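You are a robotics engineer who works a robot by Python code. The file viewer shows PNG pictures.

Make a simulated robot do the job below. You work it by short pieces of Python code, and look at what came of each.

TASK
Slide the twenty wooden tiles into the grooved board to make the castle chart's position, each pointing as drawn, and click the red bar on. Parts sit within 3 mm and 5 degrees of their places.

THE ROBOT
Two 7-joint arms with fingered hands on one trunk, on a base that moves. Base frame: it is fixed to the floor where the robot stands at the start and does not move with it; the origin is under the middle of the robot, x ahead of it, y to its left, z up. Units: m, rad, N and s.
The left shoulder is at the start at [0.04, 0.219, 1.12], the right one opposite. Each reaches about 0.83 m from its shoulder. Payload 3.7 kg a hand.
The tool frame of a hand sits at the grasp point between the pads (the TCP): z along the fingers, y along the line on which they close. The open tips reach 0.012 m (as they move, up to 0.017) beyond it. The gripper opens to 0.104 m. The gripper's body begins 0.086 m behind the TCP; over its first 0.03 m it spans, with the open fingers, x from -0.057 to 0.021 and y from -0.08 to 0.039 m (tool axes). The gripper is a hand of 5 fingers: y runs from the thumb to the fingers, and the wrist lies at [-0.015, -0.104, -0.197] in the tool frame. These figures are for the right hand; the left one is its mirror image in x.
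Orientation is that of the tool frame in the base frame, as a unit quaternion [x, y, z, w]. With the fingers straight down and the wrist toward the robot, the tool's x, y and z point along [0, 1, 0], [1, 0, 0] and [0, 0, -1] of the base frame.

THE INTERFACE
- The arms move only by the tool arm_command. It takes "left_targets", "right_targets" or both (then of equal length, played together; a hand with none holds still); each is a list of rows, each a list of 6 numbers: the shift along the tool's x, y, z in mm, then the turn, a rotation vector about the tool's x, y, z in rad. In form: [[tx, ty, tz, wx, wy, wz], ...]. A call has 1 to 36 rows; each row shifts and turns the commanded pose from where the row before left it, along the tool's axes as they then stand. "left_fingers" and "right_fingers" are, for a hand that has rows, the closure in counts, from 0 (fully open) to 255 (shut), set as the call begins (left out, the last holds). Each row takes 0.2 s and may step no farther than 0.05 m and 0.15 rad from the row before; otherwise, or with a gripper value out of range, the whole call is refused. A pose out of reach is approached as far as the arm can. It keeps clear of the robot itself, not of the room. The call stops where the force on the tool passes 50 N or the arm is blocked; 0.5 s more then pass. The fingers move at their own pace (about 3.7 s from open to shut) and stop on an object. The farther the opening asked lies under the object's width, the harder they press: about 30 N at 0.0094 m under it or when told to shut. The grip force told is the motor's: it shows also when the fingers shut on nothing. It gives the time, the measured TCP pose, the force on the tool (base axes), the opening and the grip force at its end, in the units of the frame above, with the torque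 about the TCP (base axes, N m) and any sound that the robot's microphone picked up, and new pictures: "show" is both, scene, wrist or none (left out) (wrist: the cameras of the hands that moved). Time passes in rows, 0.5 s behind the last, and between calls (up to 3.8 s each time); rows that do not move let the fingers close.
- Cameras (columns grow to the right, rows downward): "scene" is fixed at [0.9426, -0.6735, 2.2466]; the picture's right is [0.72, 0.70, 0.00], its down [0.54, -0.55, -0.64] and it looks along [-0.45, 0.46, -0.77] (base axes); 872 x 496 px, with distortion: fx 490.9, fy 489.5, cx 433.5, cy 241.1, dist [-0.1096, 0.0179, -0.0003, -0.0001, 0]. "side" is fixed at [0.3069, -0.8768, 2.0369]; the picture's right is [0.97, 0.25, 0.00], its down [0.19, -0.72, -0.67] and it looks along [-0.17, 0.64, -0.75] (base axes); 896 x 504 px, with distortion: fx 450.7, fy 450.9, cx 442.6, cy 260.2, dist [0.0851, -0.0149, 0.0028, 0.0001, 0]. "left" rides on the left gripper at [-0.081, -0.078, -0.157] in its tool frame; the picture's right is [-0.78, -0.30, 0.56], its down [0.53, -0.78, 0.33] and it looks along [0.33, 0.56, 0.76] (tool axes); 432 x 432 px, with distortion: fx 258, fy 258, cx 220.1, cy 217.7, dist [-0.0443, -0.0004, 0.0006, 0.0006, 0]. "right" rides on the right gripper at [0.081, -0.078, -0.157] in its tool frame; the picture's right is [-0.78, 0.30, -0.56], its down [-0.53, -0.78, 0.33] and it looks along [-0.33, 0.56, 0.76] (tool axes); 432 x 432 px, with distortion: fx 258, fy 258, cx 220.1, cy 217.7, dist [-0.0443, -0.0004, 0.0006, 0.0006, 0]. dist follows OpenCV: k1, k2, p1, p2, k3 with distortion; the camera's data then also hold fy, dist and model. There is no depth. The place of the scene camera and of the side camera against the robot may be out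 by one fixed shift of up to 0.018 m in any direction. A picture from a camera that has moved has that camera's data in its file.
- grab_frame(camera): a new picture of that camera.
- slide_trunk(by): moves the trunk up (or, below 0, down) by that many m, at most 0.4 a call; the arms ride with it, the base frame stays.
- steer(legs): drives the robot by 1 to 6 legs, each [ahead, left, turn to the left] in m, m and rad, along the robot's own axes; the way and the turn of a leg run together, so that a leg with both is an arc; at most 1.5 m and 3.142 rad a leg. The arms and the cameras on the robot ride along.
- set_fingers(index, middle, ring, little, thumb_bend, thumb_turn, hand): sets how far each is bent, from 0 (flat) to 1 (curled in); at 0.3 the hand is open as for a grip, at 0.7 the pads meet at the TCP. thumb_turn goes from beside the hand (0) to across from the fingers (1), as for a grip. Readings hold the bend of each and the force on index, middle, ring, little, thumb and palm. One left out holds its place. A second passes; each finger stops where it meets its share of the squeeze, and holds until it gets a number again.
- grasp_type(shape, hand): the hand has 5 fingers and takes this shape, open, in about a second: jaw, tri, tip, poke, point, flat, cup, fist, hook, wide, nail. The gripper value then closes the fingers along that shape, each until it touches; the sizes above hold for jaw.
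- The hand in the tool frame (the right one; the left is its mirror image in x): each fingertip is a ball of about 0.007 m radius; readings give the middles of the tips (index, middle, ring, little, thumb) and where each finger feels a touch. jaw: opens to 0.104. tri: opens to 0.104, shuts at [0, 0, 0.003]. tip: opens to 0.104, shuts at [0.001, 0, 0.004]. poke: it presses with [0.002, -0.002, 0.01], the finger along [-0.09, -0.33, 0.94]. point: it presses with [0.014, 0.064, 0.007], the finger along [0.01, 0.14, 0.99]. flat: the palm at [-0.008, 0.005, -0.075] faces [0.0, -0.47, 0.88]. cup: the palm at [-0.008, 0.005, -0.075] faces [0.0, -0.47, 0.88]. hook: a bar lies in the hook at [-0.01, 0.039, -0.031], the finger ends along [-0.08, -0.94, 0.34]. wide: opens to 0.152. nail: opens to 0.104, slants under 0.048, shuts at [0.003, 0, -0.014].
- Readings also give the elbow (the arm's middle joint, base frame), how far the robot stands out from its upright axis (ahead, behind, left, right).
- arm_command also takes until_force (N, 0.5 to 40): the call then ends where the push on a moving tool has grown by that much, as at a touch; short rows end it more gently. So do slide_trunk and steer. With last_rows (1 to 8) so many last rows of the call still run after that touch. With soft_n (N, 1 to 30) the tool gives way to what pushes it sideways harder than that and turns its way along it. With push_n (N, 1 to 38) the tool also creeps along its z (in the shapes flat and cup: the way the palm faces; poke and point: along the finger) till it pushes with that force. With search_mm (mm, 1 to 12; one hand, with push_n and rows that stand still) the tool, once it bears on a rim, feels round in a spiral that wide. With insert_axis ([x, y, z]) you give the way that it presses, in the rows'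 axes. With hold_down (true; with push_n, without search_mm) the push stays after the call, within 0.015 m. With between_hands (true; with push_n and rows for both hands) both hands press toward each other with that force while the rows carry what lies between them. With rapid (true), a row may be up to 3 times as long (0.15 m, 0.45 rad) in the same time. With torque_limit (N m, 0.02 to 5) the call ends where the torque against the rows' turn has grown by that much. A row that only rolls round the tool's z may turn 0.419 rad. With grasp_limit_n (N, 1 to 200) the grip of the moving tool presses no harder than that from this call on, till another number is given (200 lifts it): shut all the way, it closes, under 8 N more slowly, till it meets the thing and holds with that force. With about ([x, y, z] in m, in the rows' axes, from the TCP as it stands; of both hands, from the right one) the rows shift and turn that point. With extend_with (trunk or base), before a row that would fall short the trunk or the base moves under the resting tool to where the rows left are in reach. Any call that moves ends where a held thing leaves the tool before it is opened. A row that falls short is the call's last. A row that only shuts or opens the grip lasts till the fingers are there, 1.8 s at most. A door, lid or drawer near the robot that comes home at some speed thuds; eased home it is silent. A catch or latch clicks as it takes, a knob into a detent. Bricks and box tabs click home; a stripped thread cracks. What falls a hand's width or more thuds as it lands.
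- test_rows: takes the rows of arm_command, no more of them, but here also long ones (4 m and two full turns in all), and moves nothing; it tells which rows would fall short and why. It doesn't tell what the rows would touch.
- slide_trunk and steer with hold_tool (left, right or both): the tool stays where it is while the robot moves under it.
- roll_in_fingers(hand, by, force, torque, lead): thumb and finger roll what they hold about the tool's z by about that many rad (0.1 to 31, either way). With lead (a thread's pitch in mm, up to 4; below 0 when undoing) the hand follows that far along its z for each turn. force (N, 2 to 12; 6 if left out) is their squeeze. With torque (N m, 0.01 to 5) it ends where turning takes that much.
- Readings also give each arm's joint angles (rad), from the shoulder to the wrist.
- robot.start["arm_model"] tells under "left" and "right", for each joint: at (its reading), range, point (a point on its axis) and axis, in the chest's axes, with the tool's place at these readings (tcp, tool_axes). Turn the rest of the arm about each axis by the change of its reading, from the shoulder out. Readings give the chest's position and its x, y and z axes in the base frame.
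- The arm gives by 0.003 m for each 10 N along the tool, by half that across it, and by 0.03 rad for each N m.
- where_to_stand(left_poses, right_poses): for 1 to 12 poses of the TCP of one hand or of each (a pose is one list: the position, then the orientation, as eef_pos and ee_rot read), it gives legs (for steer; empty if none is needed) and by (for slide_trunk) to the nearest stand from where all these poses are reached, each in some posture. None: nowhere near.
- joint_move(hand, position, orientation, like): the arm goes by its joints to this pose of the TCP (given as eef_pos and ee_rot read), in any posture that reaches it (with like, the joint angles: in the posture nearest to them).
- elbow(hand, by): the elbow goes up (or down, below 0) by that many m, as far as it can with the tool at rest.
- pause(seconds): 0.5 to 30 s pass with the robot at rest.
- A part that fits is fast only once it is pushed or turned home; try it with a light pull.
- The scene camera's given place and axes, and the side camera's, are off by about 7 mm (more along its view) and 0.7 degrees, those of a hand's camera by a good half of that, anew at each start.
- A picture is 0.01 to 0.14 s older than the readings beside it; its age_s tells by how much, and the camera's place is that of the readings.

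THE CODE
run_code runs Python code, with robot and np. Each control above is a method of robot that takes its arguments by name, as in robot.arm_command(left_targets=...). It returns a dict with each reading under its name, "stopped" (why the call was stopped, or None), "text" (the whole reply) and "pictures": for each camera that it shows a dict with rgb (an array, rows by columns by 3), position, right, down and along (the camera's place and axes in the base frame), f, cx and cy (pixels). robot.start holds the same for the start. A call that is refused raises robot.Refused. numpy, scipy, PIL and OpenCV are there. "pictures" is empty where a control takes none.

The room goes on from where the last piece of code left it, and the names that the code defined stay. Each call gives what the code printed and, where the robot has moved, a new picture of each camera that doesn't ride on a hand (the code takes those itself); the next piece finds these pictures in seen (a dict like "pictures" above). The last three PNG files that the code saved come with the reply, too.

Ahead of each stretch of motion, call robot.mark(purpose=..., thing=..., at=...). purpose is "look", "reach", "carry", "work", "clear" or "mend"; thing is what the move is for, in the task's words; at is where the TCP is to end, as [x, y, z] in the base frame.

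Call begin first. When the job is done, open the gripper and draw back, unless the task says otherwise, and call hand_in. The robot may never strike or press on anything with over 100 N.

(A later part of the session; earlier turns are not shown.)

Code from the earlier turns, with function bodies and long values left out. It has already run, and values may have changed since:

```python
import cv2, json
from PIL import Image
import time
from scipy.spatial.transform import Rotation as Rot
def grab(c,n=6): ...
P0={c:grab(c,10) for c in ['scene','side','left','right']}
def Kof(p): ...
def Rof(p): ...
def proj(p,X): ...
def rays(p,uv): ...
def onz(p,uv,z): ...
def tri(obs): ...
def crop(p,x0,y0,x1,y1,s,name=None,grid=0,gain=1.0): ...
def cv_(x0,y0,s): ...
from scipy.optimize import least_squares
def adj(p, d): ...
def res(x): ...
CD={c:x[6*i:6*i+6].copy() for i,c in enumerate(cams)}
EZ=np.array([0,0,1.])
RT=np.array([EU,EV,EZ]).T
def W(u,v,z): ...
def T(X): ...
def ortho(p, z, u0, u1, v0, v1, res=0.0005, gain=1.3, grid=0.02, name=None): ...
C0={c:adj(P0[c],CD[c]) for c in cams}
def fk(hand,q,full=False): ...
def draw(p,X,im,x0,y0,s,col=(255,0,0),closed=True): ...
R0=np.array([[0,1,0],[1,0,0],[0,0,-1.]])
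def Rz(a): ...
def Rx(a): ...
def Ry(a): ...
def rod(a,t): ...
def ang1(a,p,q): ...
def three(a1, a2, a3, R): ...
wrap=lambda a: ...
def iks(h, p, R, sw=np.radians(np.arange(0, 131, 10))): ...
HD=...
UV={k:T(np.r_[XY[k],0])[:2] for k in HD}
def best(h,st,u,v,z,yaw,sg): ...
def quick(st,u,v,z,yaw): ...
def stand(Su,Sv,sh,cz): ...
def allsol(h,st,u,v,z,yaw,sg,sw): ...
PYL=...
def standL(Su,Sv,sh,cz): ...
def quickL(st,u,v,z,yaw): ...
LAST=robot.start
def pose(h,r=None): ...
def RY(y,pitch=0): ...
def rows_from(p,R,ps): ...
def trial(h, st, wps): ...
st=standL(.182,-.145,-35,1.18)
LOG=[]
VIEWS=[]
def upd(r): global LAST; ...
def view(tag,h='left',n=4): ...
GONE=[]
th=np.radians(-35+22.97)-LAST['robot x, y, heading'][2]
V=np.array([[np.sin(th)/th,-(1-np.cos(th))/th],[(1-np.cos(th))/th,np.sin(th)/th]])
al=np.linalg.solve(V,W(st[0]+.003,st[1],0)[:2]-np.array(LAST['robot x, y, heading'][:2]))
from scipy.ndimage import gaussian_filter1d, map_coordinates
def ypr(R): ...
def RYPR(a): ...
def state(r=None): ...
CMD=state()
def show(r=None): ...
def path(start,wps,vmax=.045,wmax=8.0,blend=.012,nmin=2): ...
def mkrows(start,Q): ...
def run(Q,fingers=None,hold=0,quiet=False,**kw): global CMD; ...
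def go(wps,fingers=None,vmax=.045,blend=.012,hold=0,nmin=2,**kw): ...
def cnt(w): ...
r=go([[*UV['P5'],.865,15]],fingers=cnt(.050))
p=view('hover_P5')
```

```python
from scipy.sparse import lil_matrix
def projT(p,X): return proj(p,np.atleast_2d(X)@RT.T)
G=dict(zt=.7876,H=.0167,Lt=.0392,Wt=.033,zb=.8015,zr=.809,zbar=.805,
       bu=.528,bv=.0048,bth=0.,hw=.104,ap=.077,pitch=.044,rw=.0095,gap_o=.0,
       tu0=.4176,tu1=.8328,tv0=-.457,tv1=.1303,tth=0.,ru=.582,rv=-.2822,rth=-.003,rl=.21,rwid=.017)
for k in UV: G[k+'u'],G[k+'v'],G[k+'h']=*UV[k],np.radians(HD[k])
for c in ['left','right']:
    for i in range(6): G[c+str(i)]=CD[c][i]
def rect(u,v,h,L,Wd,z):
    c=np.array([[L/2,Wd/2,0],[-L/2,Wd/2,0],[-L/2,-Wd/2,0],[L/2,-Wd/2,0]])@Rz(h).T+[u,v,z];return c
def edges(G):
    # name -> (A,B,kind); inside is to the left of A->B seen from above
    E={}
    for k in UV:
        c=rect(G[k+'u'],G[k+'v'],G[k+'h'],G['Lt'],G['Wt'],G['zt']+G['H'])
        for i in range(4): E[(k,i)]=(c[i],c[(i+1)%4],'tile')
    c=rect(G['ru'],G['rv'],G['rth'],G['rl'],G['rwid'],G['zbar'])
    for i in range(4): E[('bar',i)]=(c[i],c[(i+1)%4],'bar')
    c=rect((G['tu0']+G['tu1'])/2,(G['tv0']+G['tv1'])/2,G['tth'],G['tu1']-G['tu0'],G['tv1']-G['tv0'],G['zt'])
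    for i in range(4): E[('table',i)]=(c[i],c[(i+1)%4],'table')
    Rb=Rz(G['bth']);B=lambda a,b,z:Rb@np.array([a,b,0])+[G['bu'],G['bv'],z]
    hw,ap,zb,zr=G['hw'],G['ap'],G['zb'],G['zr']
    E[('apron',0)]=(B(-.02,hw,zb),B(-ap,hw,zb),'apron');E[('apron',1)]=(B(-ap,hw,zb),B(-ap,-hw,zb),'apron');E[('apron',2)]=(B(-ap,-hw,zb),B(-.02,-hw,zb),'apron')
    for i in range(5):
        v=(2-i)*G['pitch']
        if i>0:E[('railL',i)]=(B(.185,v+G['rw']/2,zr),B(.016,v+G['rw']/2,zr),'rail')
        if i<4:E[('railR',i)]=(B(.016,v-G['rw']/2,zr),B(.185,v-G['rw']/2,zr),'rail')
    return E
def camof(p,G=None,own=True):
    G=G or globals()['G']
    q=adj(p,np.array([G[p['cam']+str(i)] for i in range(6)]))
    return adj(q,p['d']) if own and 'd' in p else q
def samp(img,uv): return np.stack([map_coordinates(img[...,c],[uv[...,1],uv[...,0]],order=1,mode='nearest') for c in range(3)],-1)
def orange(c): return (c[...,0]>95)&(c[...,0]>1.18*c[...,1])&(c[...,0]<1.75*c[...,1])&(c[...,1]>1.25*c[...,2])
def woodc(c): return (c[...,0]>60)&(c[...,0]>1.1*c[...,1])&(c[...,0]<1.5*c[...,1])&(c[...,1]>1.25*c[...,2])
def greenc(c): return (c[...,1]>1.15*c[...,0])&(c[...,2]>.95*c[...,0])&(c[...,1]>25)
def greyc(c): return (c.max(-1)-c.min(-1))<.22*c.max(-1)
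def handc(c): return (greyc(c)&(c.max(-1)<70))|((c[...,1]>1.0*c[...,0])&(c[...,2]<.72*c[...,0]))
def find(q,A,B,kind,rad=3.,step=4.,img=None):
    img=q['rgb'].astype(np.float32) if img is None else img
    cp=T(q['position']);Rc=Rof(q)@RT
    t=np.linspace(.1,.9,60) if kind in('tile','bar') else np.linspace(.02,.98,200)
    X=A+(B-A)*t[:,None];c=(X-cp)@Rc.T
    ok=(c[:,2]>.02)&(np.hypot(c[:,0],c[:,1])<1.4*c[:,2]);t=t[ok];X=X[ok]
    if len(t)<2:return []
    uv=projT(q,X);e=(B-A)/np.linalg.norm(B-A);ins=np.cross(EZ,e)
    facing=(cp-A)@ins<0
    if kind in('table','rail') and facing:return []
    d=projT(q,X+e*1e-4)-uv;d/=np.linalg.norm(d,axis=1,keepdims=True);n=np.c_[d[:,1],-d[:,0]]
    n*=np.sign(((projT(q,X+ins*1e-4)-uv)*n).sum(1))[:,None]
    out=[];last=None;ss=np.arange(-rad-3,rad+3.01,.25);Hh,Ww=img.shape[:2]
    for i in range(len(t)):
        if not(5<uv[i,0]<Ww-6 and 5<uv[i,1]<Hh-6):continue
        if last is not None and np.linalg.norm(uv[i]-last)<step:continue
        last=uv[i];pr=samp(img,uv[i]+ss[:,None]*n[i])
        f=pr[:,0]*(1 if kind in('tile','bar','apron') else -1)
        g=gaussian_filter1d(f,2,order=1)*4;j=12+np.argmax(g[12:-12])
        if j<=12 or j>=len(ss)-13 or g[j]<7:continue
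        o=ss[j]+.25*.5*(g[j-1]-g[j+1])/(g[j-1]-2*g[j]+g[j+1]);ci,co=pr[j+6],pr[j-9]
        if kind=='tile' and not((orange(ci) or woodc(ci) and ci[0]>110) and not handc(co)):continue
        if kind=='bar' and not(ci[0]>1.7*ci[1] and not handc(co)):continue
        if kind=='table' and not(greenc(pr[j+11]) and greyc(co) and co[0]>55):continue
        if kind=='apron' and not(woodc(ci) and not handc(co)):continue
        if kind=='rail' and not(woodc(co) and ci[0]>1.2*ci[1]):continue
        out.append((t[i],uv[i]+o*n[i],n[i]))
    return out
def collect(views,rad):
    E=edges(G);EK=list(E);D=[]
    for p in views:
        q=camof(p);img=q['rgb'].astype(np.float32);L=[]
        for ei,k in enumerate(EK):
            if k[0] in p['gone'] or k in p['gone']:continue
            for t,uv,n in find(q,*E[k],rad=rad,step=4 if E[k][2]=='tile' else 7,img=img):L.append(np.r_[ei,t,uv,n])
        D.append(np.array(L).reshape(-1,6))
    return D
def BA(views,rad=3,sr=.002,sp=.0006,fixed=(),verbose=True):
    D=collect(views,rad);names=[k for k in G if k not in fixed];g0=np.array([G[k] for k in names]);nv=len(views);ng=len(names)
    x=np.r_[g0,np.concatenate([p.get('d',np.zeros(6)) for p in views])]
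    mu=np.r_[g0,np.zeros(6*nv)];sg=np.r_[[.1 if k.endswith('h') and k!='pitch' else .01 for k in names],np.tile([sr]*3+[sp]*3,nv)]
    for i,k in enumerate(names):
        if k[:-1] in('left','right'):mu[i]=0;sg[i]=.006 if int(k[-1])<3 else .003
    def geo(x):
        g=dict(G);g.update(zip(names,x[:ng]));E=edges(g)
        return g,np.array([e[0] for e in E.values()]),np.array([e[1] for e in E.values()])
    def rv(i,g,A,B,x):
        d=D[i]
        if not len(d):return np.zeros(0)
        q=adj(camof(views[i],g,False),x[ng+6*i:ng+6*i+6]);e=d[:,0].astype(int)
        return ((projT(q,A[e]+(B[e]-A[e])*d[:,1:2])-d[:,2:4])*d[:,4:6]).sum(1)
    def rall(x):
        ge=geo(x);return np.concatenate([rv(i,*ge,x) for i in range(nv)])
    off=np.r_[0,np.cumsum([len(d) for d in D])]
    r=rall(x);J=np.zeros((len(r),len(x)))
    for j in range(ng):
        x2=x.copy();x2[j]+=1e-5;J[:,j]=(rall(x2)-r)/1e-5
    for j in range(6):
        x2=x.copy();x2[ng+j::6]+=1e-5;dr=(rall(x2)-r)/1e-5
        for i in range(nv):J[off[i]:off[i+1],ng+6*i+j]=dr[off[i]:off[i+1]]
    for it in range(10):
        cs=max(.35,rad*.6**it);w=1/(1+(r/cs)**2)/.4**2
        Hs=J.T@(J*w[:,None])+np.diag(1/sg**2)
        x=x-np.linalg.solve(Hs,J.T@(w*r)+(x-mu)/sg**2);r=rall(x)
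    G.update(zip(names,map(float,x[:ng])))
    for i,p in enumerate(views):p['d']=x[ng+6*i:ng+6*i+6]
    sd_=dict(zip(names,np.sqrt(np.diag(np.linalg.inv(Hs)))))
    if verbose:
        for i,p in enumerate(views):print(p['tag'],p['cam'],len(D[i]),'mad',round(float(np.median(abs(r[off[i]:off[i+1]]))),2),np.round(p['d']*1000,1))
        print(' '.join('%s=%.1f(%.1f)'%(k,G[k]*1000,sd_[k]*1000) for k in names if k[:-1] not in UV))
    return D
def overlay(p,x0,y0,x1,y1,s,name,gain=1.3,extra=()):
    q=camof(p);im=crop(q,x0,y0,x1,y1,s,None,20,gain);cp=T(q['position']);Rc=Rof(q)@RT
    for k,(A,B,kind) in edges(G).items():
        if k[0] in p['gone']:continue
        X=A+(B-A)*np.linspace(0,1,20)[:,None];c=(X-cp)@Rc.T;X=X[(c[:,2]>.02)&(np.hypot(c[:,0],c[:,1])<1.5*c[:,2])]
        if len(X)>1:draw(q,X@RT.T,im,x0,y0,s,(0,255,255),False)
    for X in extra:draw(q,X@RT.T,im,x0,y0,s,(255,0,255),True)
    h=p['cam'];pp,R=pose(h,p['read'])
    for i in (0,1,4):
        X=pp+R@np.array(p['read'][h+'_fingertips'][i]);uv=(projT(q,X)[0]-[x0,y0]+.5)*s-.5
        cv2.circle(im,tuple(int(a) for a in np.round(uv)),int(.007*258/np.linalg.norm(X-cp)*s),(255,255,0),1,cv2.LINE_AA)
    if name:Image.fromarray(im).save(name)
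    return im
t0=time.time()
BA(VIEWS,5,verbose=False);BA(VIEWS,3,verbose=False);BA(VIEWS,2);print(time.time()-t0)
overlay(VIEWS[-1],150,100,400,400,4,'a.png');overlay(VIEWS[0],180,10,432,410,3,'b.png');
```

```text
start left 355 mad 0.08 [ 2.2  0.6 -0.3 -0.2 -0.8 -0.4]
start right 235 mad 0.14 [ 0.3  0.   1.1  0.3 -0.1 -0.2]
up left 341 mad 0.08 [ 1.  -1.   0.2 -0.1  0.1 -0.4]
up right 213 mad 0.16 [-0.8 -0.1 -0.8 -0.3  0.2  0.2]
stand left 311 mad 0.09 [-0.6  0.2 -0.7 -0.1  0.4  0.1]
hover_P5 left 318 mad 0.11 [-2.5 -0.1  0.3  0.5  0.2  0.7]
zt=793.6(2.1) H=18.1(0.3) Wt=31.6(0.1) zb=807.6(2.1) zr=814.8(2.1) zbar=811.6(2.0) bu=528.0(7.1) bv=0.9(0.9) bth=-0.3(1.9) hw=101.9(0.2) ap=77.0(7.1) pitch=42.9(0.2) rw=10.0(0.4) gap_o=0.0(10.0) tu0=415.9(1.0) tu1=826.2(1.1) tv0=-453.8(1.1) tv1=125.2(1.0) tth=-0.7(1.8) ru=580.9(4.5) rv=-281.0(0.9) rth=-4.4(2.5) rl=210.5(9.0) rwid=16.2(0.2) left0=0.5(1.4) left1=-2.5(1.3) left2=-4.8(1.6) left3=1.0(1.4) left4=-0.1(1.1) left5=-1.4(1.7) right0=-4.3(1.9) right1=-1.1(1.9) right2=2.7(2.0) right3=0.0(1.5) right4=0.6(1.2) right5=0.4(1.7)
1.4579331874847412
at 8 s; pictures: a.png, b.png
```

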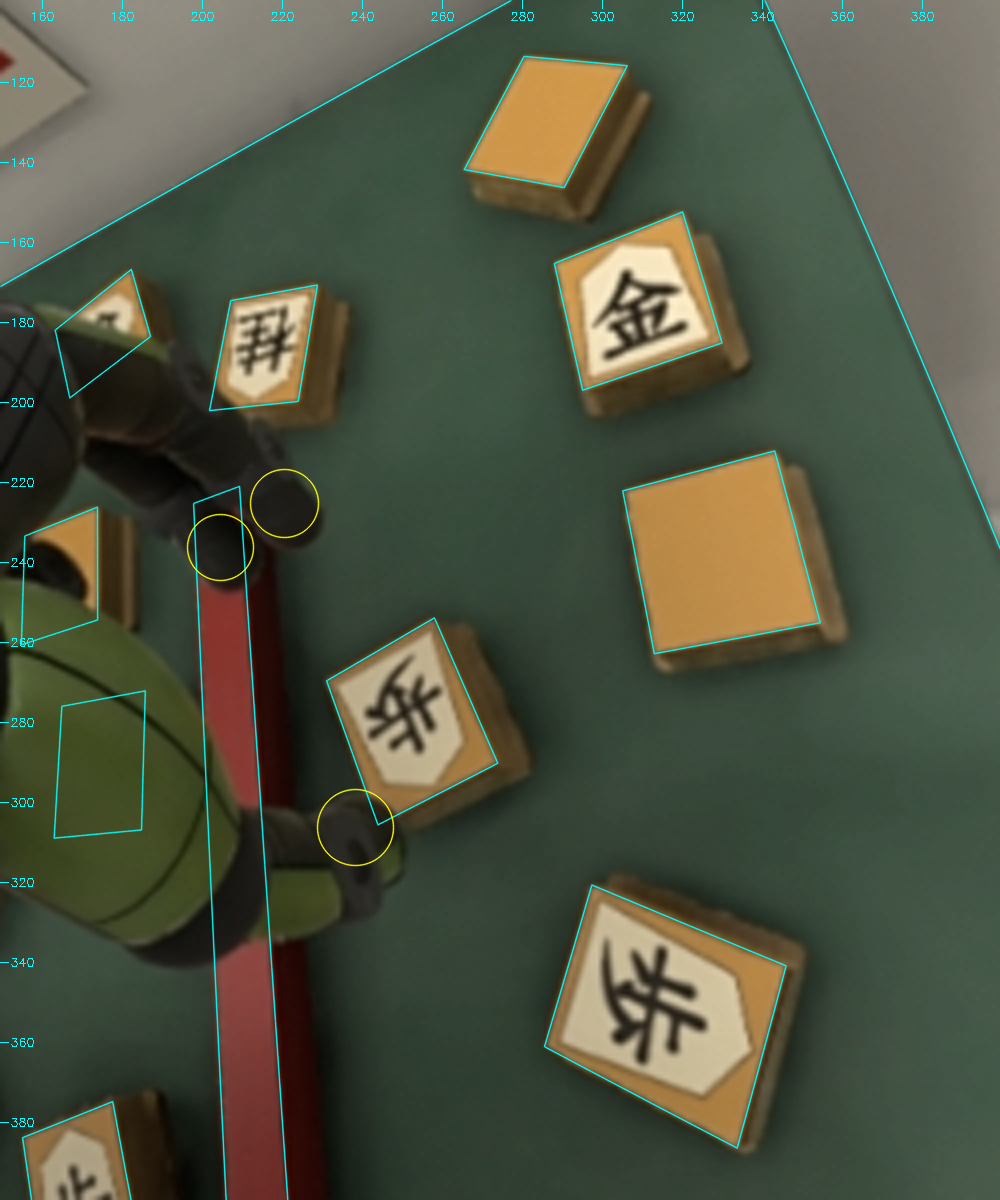

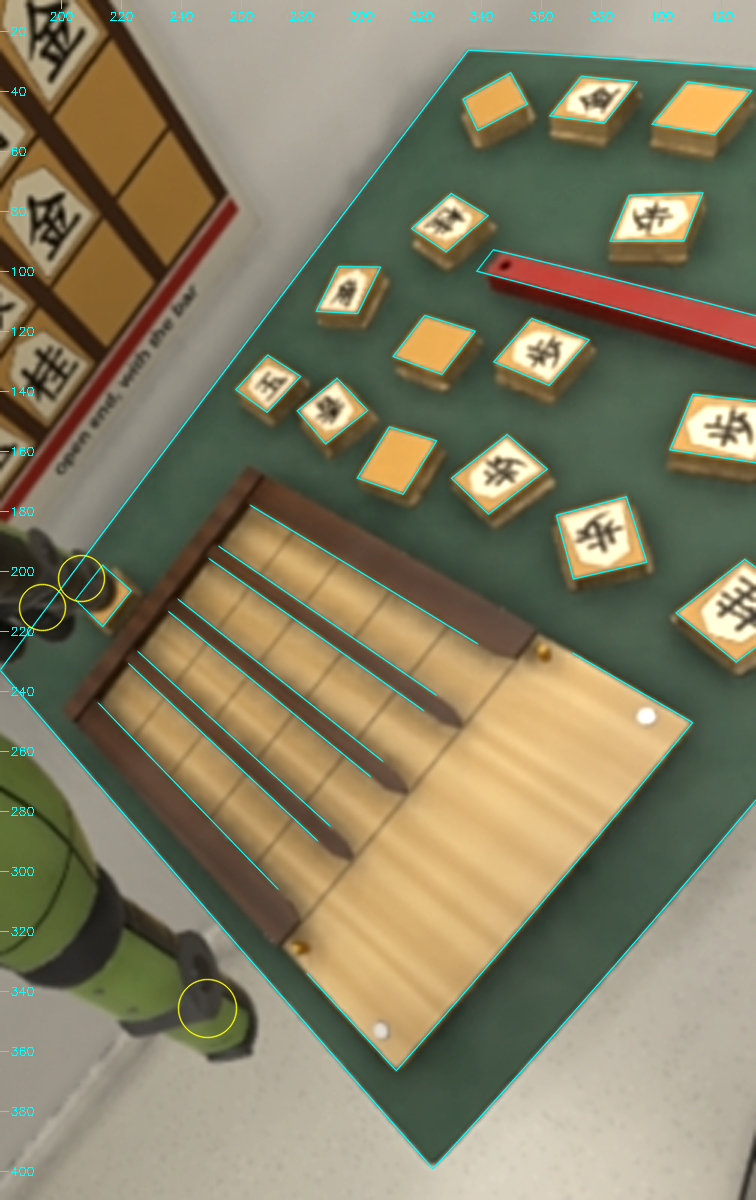

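```python
def tp(k): return np.array([G[k+'u'],G[k+'v']])
def tyaw(k):
    h=np.degrees(G[k+'h']);return PYL[k]+(h-PYL[k]+90)%180-90
print(G['Lt'],tp('P5'),tyaw('P5'))
CMD=state()
r=go([[*tp('P5'),.828,tyaw('P5')]])
p=view('low_P5');BA(VIEWS,4,verbose=False);BA(VIEWS,2);print(G['Lt'],tp('P5'),tyaw('P5'))
overlay(p,150,150,350,350,5,'a.png');
```

```text
0.03631767096639309 [ 0.6128 -0.331 ] 15.040338443701756
t 8.8 stop None | pos [ 611.2 -331.7  826.7] ypr [15.08 -0.21  0.1 ] err [-1.6 -0.7 -1.3] [ 0.04 -0.21  0.1 ] F [-0.2 -0.5 -0.1] w 0.0498 g 0.0 ff [0.1, 0.0, 0.1, 0.0, 0.1, 0.1] []
start left 359 mad 0.08 [ 2.   0.7 -0.1 -0.2 -0.6 -0.3]
start right 237 mad 0.15 [ 0.4  0.   1.   0.3 -0.1 -0.3]
up left 342 mad 0.08 [ 0.9 -1.   0.4 -0.1  0.3 -0.3]
up right 217 mad 0.19 [-0.9 -0.1 -0.8 -0.3  0.1  0.3]
stand left 312 mad 0.09 [-0.7  0.2 -0.6  0.   0.3  0.2]
hover_P5 left 317 mad 0.1 [-2.7 -1.1  0.6  0.2  0.5  1.1]
low_P5 left 314 mad 0.1 [ 0.5  0.9 -1.   0.2 -0.5 -0.8]
zt=793.9(2.0) H=17.7(0.2) Wt=31.5(0.1) zb=807.6(2.0) zr=814.7(2.1) zbar=811.6(2.0) bu=527.4(7.1) bv=1.1(0.9) bth=-0.2(1.9) hw=101.9(0.2) ap=77.6(7.1) pitch=42.9(0.2) rw=10.0(0.4) gap_o=0.0(10.0) tu0=414.9(0.9) tu1=825.0(0.9) tv0=-453.6(1.0) tv1=125.3(0.9) tth=-0.2(1.7) ru=580.2(4.5) rv=-280.9(0.9) rth=-3.5(2.2) rl=210.9(9.0) rwid=16.1(0.1) left0=0.7(1.3) left1=-2.7(1.1) left2=-5.3(1.6) left3=1.6(1.4) left4=0.5(1.1) left5=-2.2(1.6) right0=-4.1(1.9) right1=-0.8(1.9) right2=2.5(1.9) right3=-0.2(1.5) right4=1.5(1.2) right5=-0.1(1.7)
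0.03626120198640345 [ 0.6119 -0.3308] 15.084345852785304
at 9 s; pictures: scene, side, a.png
```

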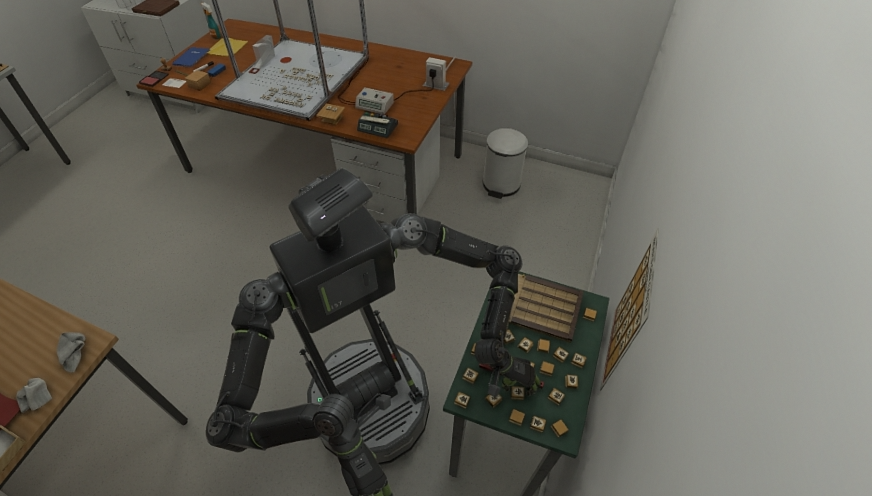

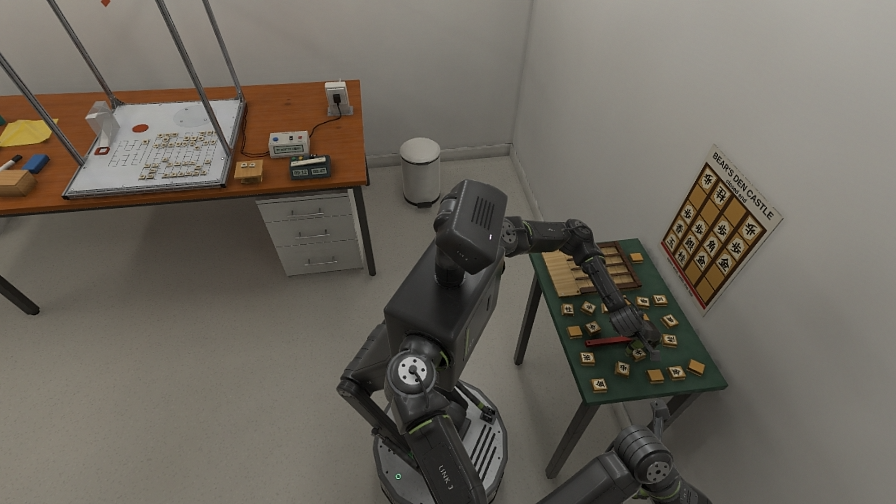

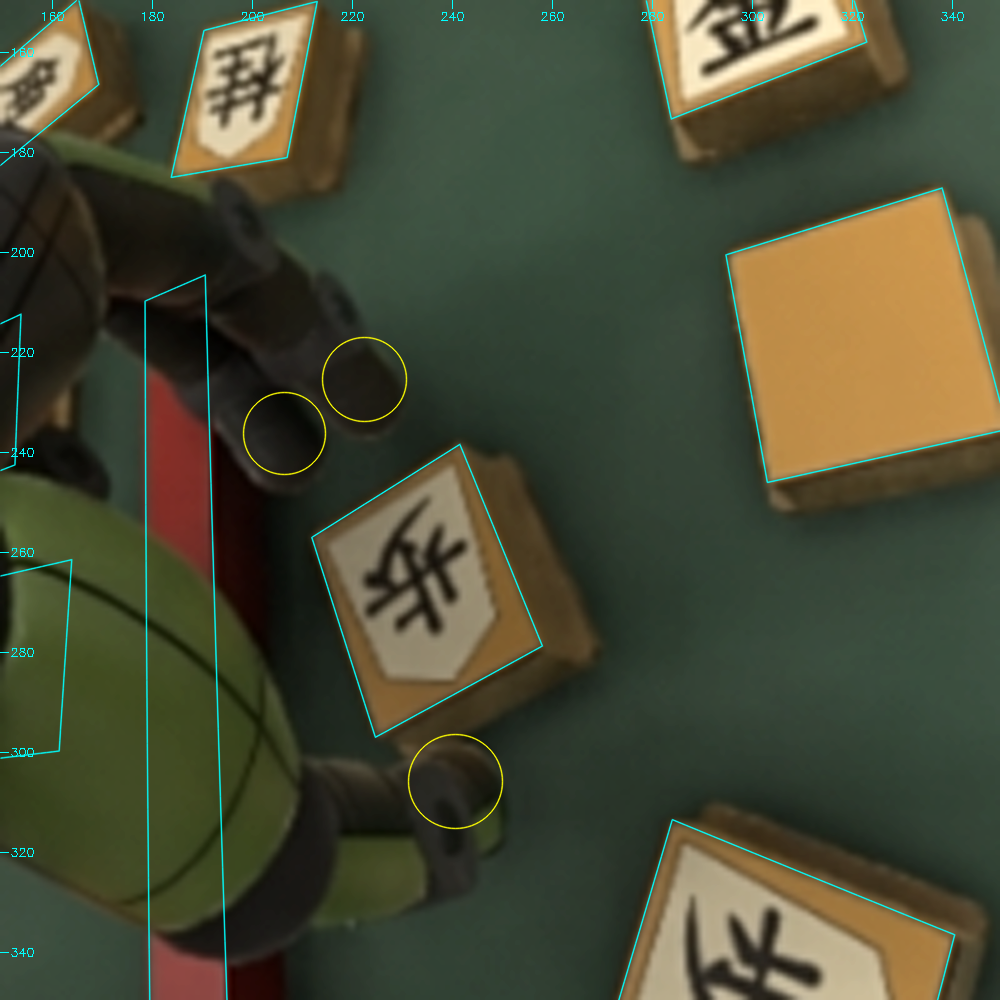

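```python
CMD=(CMD+state())/2
r=go([[*tp('P5'),.8103,tyaw('P5')]])
p=view('at_P5');BA(VIEWS,4,verbose=False);BA(VIEWS,2,verbose=False)
def vstate(p):
    # tool pose by the picture
    pp,R=pose('left',p['read']);q0=camof(p,own=False);q1=camof(p)
    D=RT.T@Rof(q1).T@Rof(q0)@RT
    return np.r_[T(q1['position'])+D@(pp-T(q0['position'])),ypr(D@R)]
def fkstate(r):
    t,R=fk('left',np.array(r['left_joint angles']));A=np.array(r['chest axes']).T
    return np.r_[T(A@t+r['chest position']),ypr(RT.T@A@R)]
for p_ in VIEWS[-4:]: print(p_['tag'],state(p_['read']),vstate(p_),fkstate(p_['read']))
a=overlay(p,170,190,300,340,5,None)
d=vstate(p)[:2]-tp('P5');print(d)
if np.linalg.norm(d)<.0025:
    r=run([],fingers=255,hold=1,grasp_limit_n=8);print(r['text'])
    GONE.append('P5');p=view('grip_P5');b=overlay(p,170,190,300,340,5,None);a=np.hstack([a,b])
Image.fromarray(a).save('a.png')
```

```text
t 9.7 stop None | pos [ 611.3 -331.2  812.3] ypr [14.98 -0.05 -0.36] err [-0.5 -0.4  2. ] [-0.11 -0.05 -0.36] F [ 0.3 -0.5  3.5] w 0.05 g 0.1 ff [0.0, 1.4, 0.0, 0.0, 2.7, 0.0] []
stand [  0.5311  -0.3812   1.1129 -35.5606   0.1789   0.1434] [  0.5309  -0.3809   1.1126 -35.5206   0.1991   0.1148] [  0.528   -0.3808   1.1148 -35.4835  -0.1266  -0.0015]
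hover_P5 [ 0.6153 -0.3352  0.8662 14.9756  0.2561  0.0024] [ 0.6147 -0.3346  0.8649 15.0572  0.3512  0.1138] [ 0.6125 -0.3331  0.8684 15.0483  0.1887 -0.0609]
low_P5 [ 0.6112 -0.3317  0.8267 15.0784 -0.206   0.1004] [ 0.6113 -0.3328  0.827  15.0852 -0.2309  0.0193] [ 0.609  -0.3297  0.8305 14.9609 -0.1982  0.0037]
at_P5 [ 0.6113 -0.3312  0.8123 14.9758 -0.0479 -0.359 ] [ 0.6115 -0.3307  0.8128 14.9694 -0.0252 -0.335 ] [ 0.6108 -0.3297  0.8142 15.1529 -0.2591 -0.5138]
[-0.0004  0.0005]
t 11.4 stop None | pos [ 610.8 -331.6  812.3] ypr [14.98  0.   -0.51] err [-1.  -0.7  2. ] [-0.11  0.   -0.51] F [-0.9 -1.3  4.7] w 0.0321 g 7.7 ff [6.6, 3.6, 0.0, 0.0, 9.9, 0.0] []
time_s: 11.4
left_eef_pos: [0.6918, -0.0669, 0.8123]
left_ee_rot: [0.439, 0.899, -0.002, 0.004]
left_contact_force: [-0.3, -1.5, 4.7]
left_mean force: [-1.19, -0.6, 5.0]
left_wrist_torque: [0.0, 0.05, -0.03]
left_width: 0.0321
left_grasp_force: 7.7
left_shape: tri
left_bend: [0.6, 0.6, 0.98, 0.99, 0.55, 1.0]
left_finger forces: [6.6, 3.6, 0.0, 0.0, 9.9, 0.0]
left_fingertips: [[-0.008, 0.0202, 0.0035], [0.0084, 0.0199, 0.0043], [0.0248, -0.0078, -0.0588], [0.0359, -0.0081, -0.0645], [-0.0005, -0.0279, 0.0029]]
left_touch: [[-0.0092, 0.0171, 0.0064], [0.0094, 0.015, 0.0029], -, -, [0.0006, -0.0244, 0.0051]]
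left_joint angles: [0.836, 0.88, -1.155, 1.808, 0.456, -1.604, 1.744]
left_elbow: [0.443, 0.1298, 1.0388]
right_eef_pos: [0.6481, -0.5655, 1.0858]
right_ee_rot: [0.78, 0.625, 0.0, -0.001]
right_contact_force: [0.3, 0.1, 0.0]
right_mean force: [-0.03, -0.01, -0.08]
right_wrist_torque: [-0.01, -0.02, 0.01]
right_width: 0.1038
right_grasp_force: 0.0
right_shape: jaw
right_bend: [0.3, 0.3, 0.3, 0.3, 0.3, 0.97]
right_finger forces: [0.0, 0.0, 0.2, 0.0, 0.0, 0.1]
right_fingertips: [[0.0065, 0.0579, 0.003], [-0.0113, 0.0591, 0.0051], [-0.0277, 0.0592, -0.0002], [-0.0434, 0.0569, -0.0197], [-0.0004, -0.0589, 0.0016]]
right_joint angles: [1.391, 0.668, -0.965, 1.735, -2.178, 1.677, -2.306]
right_elbow: [0.3457, -0.7255, 1.143]
left joints allow a turn about the tool's z of: [4.189, -1.571]
trunk travel left (down, up): [-0.415, 0.056]
robot x, y, heading: [0.1454, -0.2705, -0.219]
stands out: [0.634, 0.333, 0.527, 0.481]
chest position: [0.1441, -0.2678, 1.1784]
chest axes: [[0.9762, -0.2167, -0.0018], [0.2167, 0.9762, 0.0001], [0.0018, -0.0005, 1.0]]
at 11 s; pictures: scene, side, a.png
```

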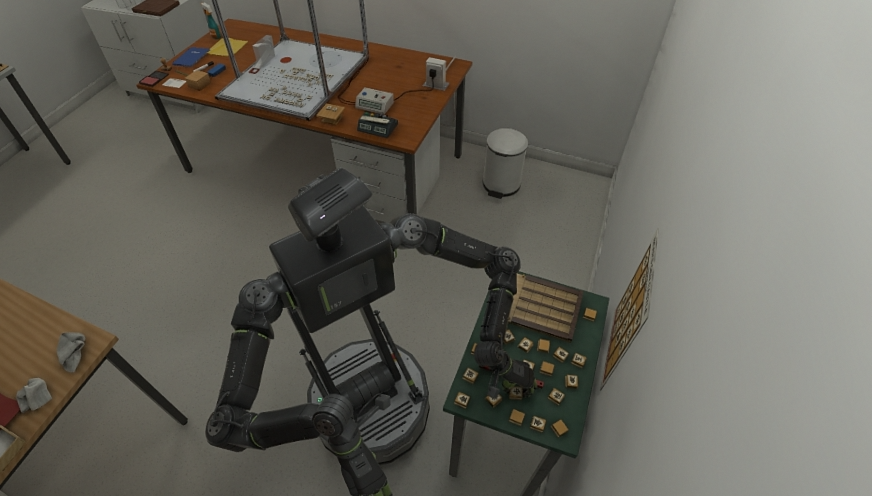

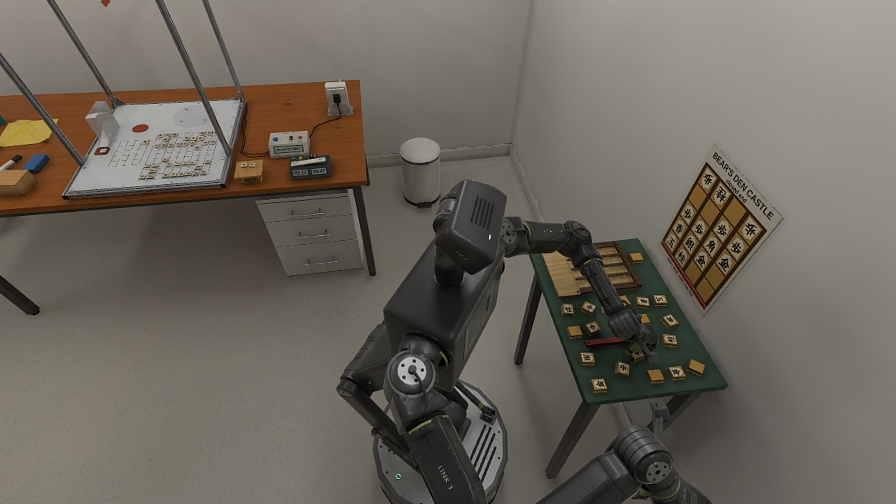

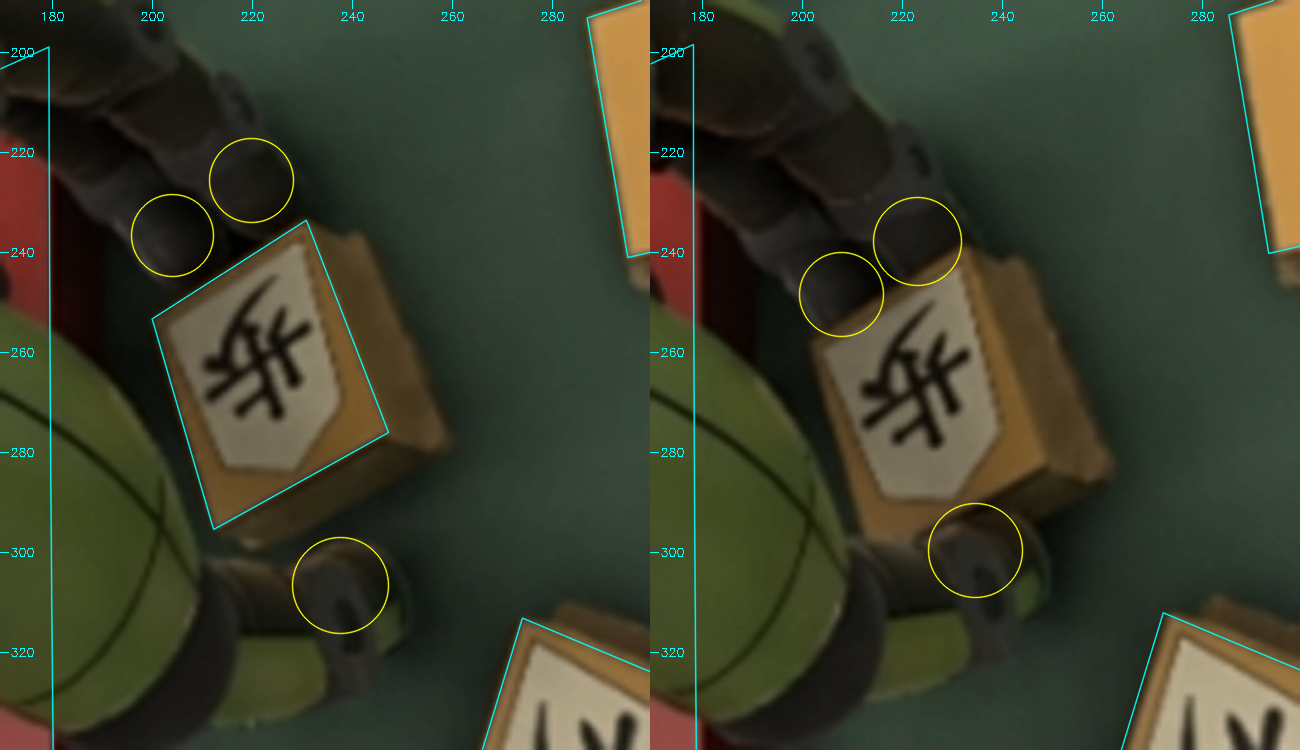

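```python
ims=[overlay(VIEWS[i],160,170,280,380,4,None,gain=2.2) for i in (0,4,5)]
Image.fromarray(np.hstack(ims)).save('a.png')
overlay(VIEWS[1],160,160,300,380,4,'b.png',gain=2.2)
print([ (v['tag'],v['read']['left_fingertips']) for v in VIEWS if v['cam']=='left'])
print(robot.grab_frame(camera='left')['text'])
```

```text
[('start', [[-0.0057, 0.0581, 0.0024], [0.0104, 0.0591, 0.0038], [0.0281, 0.0605, -0.0005], [0.043, 0.0567, -0.0193], [-0.0001, -0.0596, 0.0022]]), ('up', [[-0.0057, 0.0581, 0.0024], [0.0104, 0.0591, 0.0038], [0.0281, 0.0605, -0.0005], [0.043, 0.0567, -0.0193], [-0.0001, -0.0596, 0.0022]]), ('stand', [[-0.0088, 0.0578, 0.0027], [0.0088, 0.059, 0.0043], [0.0242, -0.0066, -0.0513], [0.0362, -0.0088, -0.0548], [-0.0001, -0.0596, 0.0022]]), ('hover_P5', [[-0.0082, 0.0324, 0.0038], [0.009, 0.0321, 0.0037], [0.0249, -0.0073, -0.0558], [0.0369, -0.008, -0.0626], [0.0002, -0.0324, 0.0037]]), ('low_P5', [[-0.0082, 0.0324, 0.0038], [0.009, 0.0321, 0.0037], [0.0249, -0.0073, -0.0558], [0.0369, -0.008, -0.0626], [0.0002, -0.0324, 0.0037]]), ('at_P5', [[-0.0082, 0.0324, 0.0038], [0.009, 0.0321, 0.0037], [0.0249, -0.0073, -0.0558], [0.0369, -0.008, -0.0626], [0.0002, -0.0324, 0.0037]]), ('grip_P5', [[-0.008, 0.0202, 0.0035], [0.0084, 0.0199, 0.0043], [0.0248, -0.0078, -0.0588], [0.0359, -0.0081, -0.0645], [-0.0005, -0.0279, 0.0029]])]
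taken
at 11 s; pictures: a.png, b.png
```

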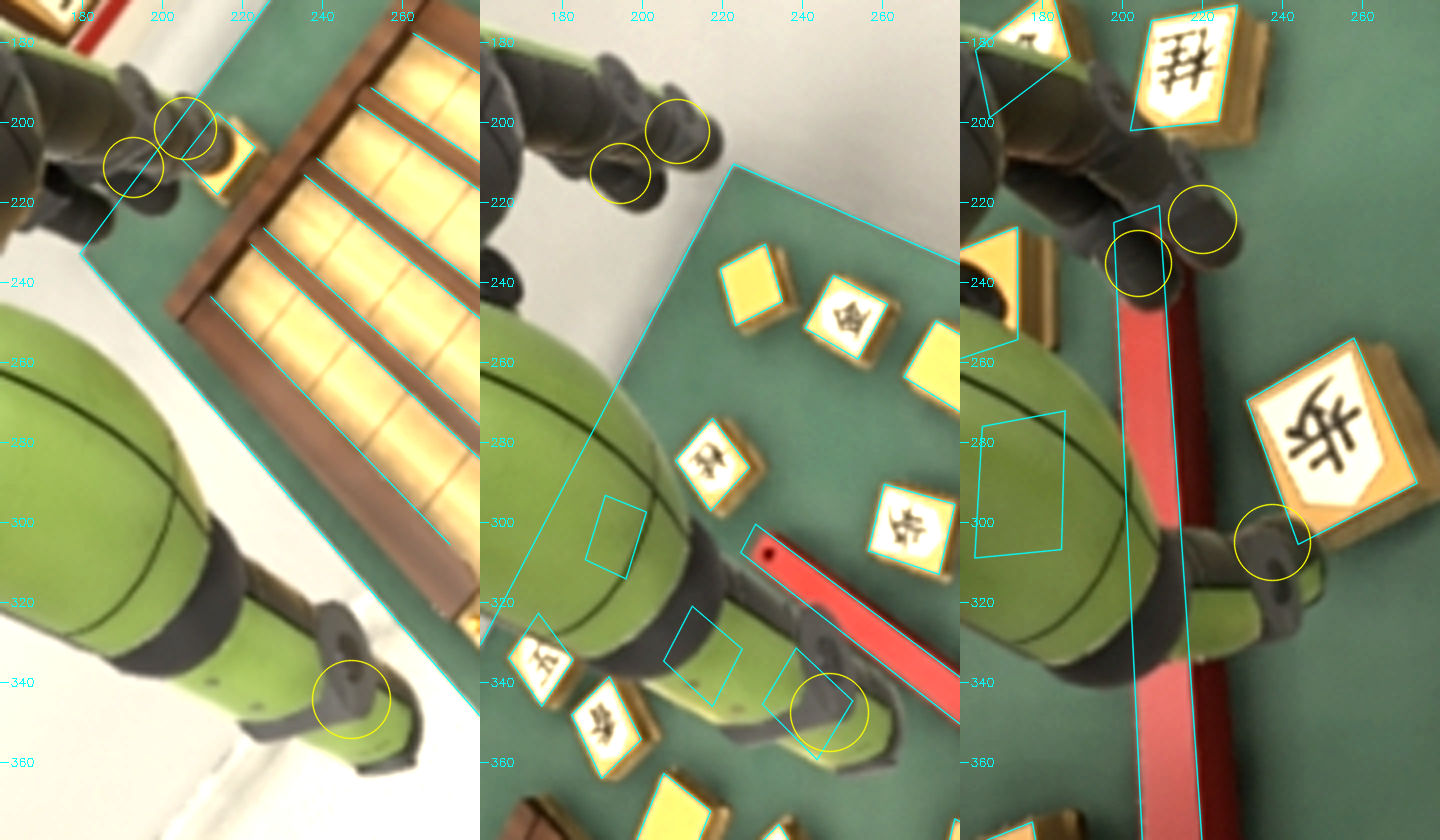

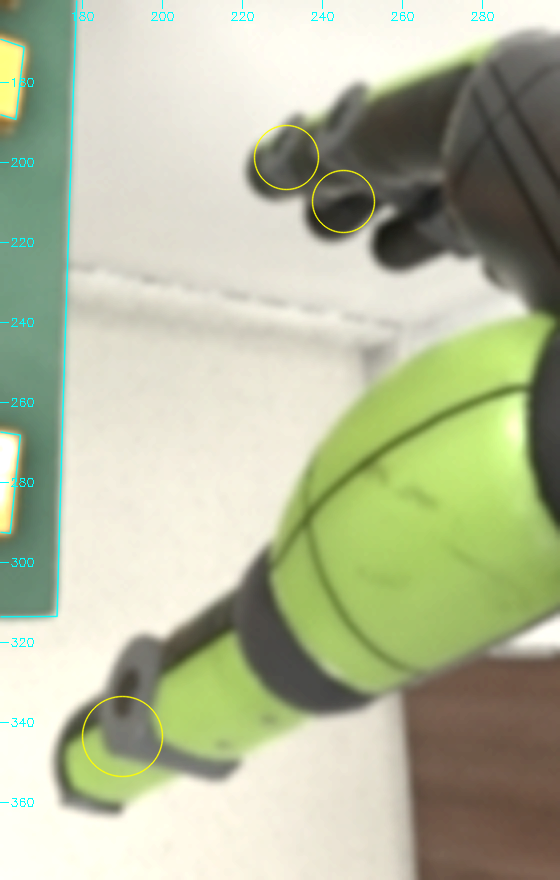

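```python
def held(p,x0=None,rad=5):
    # pose of the held tile in the tool frame: lateral (left +), ahead, depth of top, yaw, pitch, roll
    q=camof(p,own=False);pp,R=pose('left',p['read']);Rw=R@R0.T
    tips=np.array(p['read']['left_fingertips']);ym=((tips[0,1]+tips[1,1])/2+tips[4,1])/2
    x=np.array([0,ym,HZ,0,0,0]) if x0 is None else np.array(x0,float);mu=x.copy()
    def cor(x): return (rect(0,0,0,G['Lt'],G['Wt'],0)@Rot.from_euler('ZYX',x[3:]).as_matrix().T+[x[1],x[0],-x[2]])@Rw.T+pp
    for rd in (rad,3,2):
        c=cor(x);D=[(i,*f) for i in range(4) for f in find(q,c[i],c[(i+1)%4],'tile',rd,2)]
        if len(D)<12:return None
        I=np.array([d[0] for d in D]);t=np.array([d[1] for d in D])[:,None];uv=np.array([d[2] for d in D]);n=np.array([d[3] for d in D])
        def f(x):
            c=cor(x);return np.r_[((projT(q,c[I]+(c[(I+1)%4]-c[I])*t)-uv)*n).sum(1)/.5,(x-mu)/[.005,.005,.0002,.1,.004,.004]]
        x=least_squares(f,x,loss='soft_l1',x_scale=.001).x
    return x,cor(x),np.bincount(I,minlength=4)
# shift the gauge: the table is at 0.800
dz=.800-G['zt']
for k in ['zt','zb','zr','zbar']:G[k]+=dz
for h in ['left','right']:
    p=[v for v in VIEWS if v['cam']==h][0];d=Rof(p)@np.array([0,0,dz])
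    for i in range(3):G[h+str(3+i)]+=d[i]
import functools
_BA=BA
def BA(views,rad=2,verbose=False,**kw): return _BA(views,rad,fixed=('zt','gap_o'),verbose=verbose,**kw)
BA(VIEWS,2,True)
robot.mark(purpose='mend',thing='wooden tile (pawn)',at=W(*tp('P5'),.8185).tolist())
y=np.radians(tyaw('P5'));c=tp('P5')-.004*np.array([np.cos(y),np.sin(y)])
Q=[CMD+[0,0,.0025,0,0,0]]*2+list(path(CMD+[0,0,.0025,0,0,0],[[*c,.8185,tyaw('P5')]]))
r=run(Q,fingers=cnt(.043));print(r['left_fingertips'])
r=run([],fingers=255,hold=1,grasp_limit_n=8);print(r['left_fingertips'],r.get('left_touch'))
p=view('grip2_P5');BA(VIEWS,3);HZ=vstate(p)[2]-G['zt']-G['H'];print(vstate(p),HZ)
o=held(p);print(o)
overlay(p,170,190,300,340,6,'a.png',gain=1.8,extra=[o[1]] if o else []);
```

```text
start left 358 mad 0.09 [ 2.2  0.8 -0.3 -0.1 -0.6 -0.2]
start right 242 mad 0.17 [ 0.4  0.1  1.1  0.3 -0.1 -0.3]
up left 340 mad 0.09 [ 1.  -0.7  0.2 -0.1  0.3 -0.2]
up right 218 mad 0.19 [-0.9 -0.1 -0.8 -0.2  0.1  0.1]
stand left 312 mad 0.1 [-0.6  0.4 -0.7  0.1  0.4  0.2]
hover_P5 left 315 mad 0.09 [-2.6 -1.1  0.5  0.6  0.7  1. ]
low_P5 left 313 mad 0.08 [ 0.8  0.8 -1.1  0.6 -0.4 -0.9]
at_P5 left 294 mad 0.09 [-0.2 -0.2  0.4 -0.6 -0.3 -0.1]
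grip_P5 left 309 mad 0.09 [-0.5 -0.2  0.4 -0.6 -0.2 -0. ]
H=17.3(0.2) Wt=31.3(0.1) zb=813.3(0.4) zr=820.3(0.7) zbar=817.3(0.2) bu=527.6(7.1) bv=0.7(0.8) bth=-0.4(1.9) hw=101.9(0.2) ap=77.4(7.1) pitch=42.9(0.2) rw=10.1(0.4) tu0=415.1(0.8) tu1=824.8(0.8) tv0=-453.9(0.9) tv1=124.8(0.8) tth=-0.3(1.7) ru=580.3(4.5) rv=-281.3(0.8) rth=-4.8(2.0) rl=210.9(9.0) rwid=16.1(0.1) left0=0.9(1.2) left1=-2.6(1.0) left2=-5.0(1.5) left3=-1.7(0.7) left4=-1.8(0.8) left5=-6.4(0.8) right0=-4.2(1.9) right1=-0.5(1.9) right2=2.5(1.9) right3=3.2(1.1) right4=-0.5(0.9) right5=-4.3(0.9)
t 12.7 stop None | pos [ 609.3 -333.1  818.3] ypr [14.98 -0.05 -0.36] err [ 1.1 -0.8 -0.2] [-0.18 -0.05 -0.36] F [ 0.5 -0.4  0.3] w 0.042 g 0.1 ff [0.1, 0.0, 0.0, 0.1, 0.1, 0.0] []
[[-0.0085, 0.0278, 0.0041], [0.0086, 0.028, 0.0036], [0.0251, -0.007, -0.0566], [0.0364, -0.0083, -0.0618], [-0.0007, -0.0302, 0.0029]]
t 13.8 stop None | pos [ 609.3 -333.3  818.2] ypr [14.98 -0.05 -0.36] err [ 1.1 -1.  -0.3] [-0.18 -0.05 -0.36] F [-0.7 -0.2  0.1] w 0.0337 g 8.0 ff [4.0, 3.6, 0.0, 0.0, 7.5, 0.0] []
[[-0.0086, 0.0235, 0.0043], [0.0094, 0.0237, 0.0047], [0.0252, -0.0073, -0.06], [0.0356, -0.0075, -0.0655], [0.0001, -0.0248, 0.0035]] [[-0.0087, 0.0191, 0.0043], [0.0089, 0.0194, 0.0038], None, None, [-0.0004, -0.0187, 0.0032]]
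[ 0.6094 -0.3339  0.8184 14.9272 -0.0266 -0.3979] 0.0012124120150873302
None
at 14 s; pictures: scene, side, a.png
```

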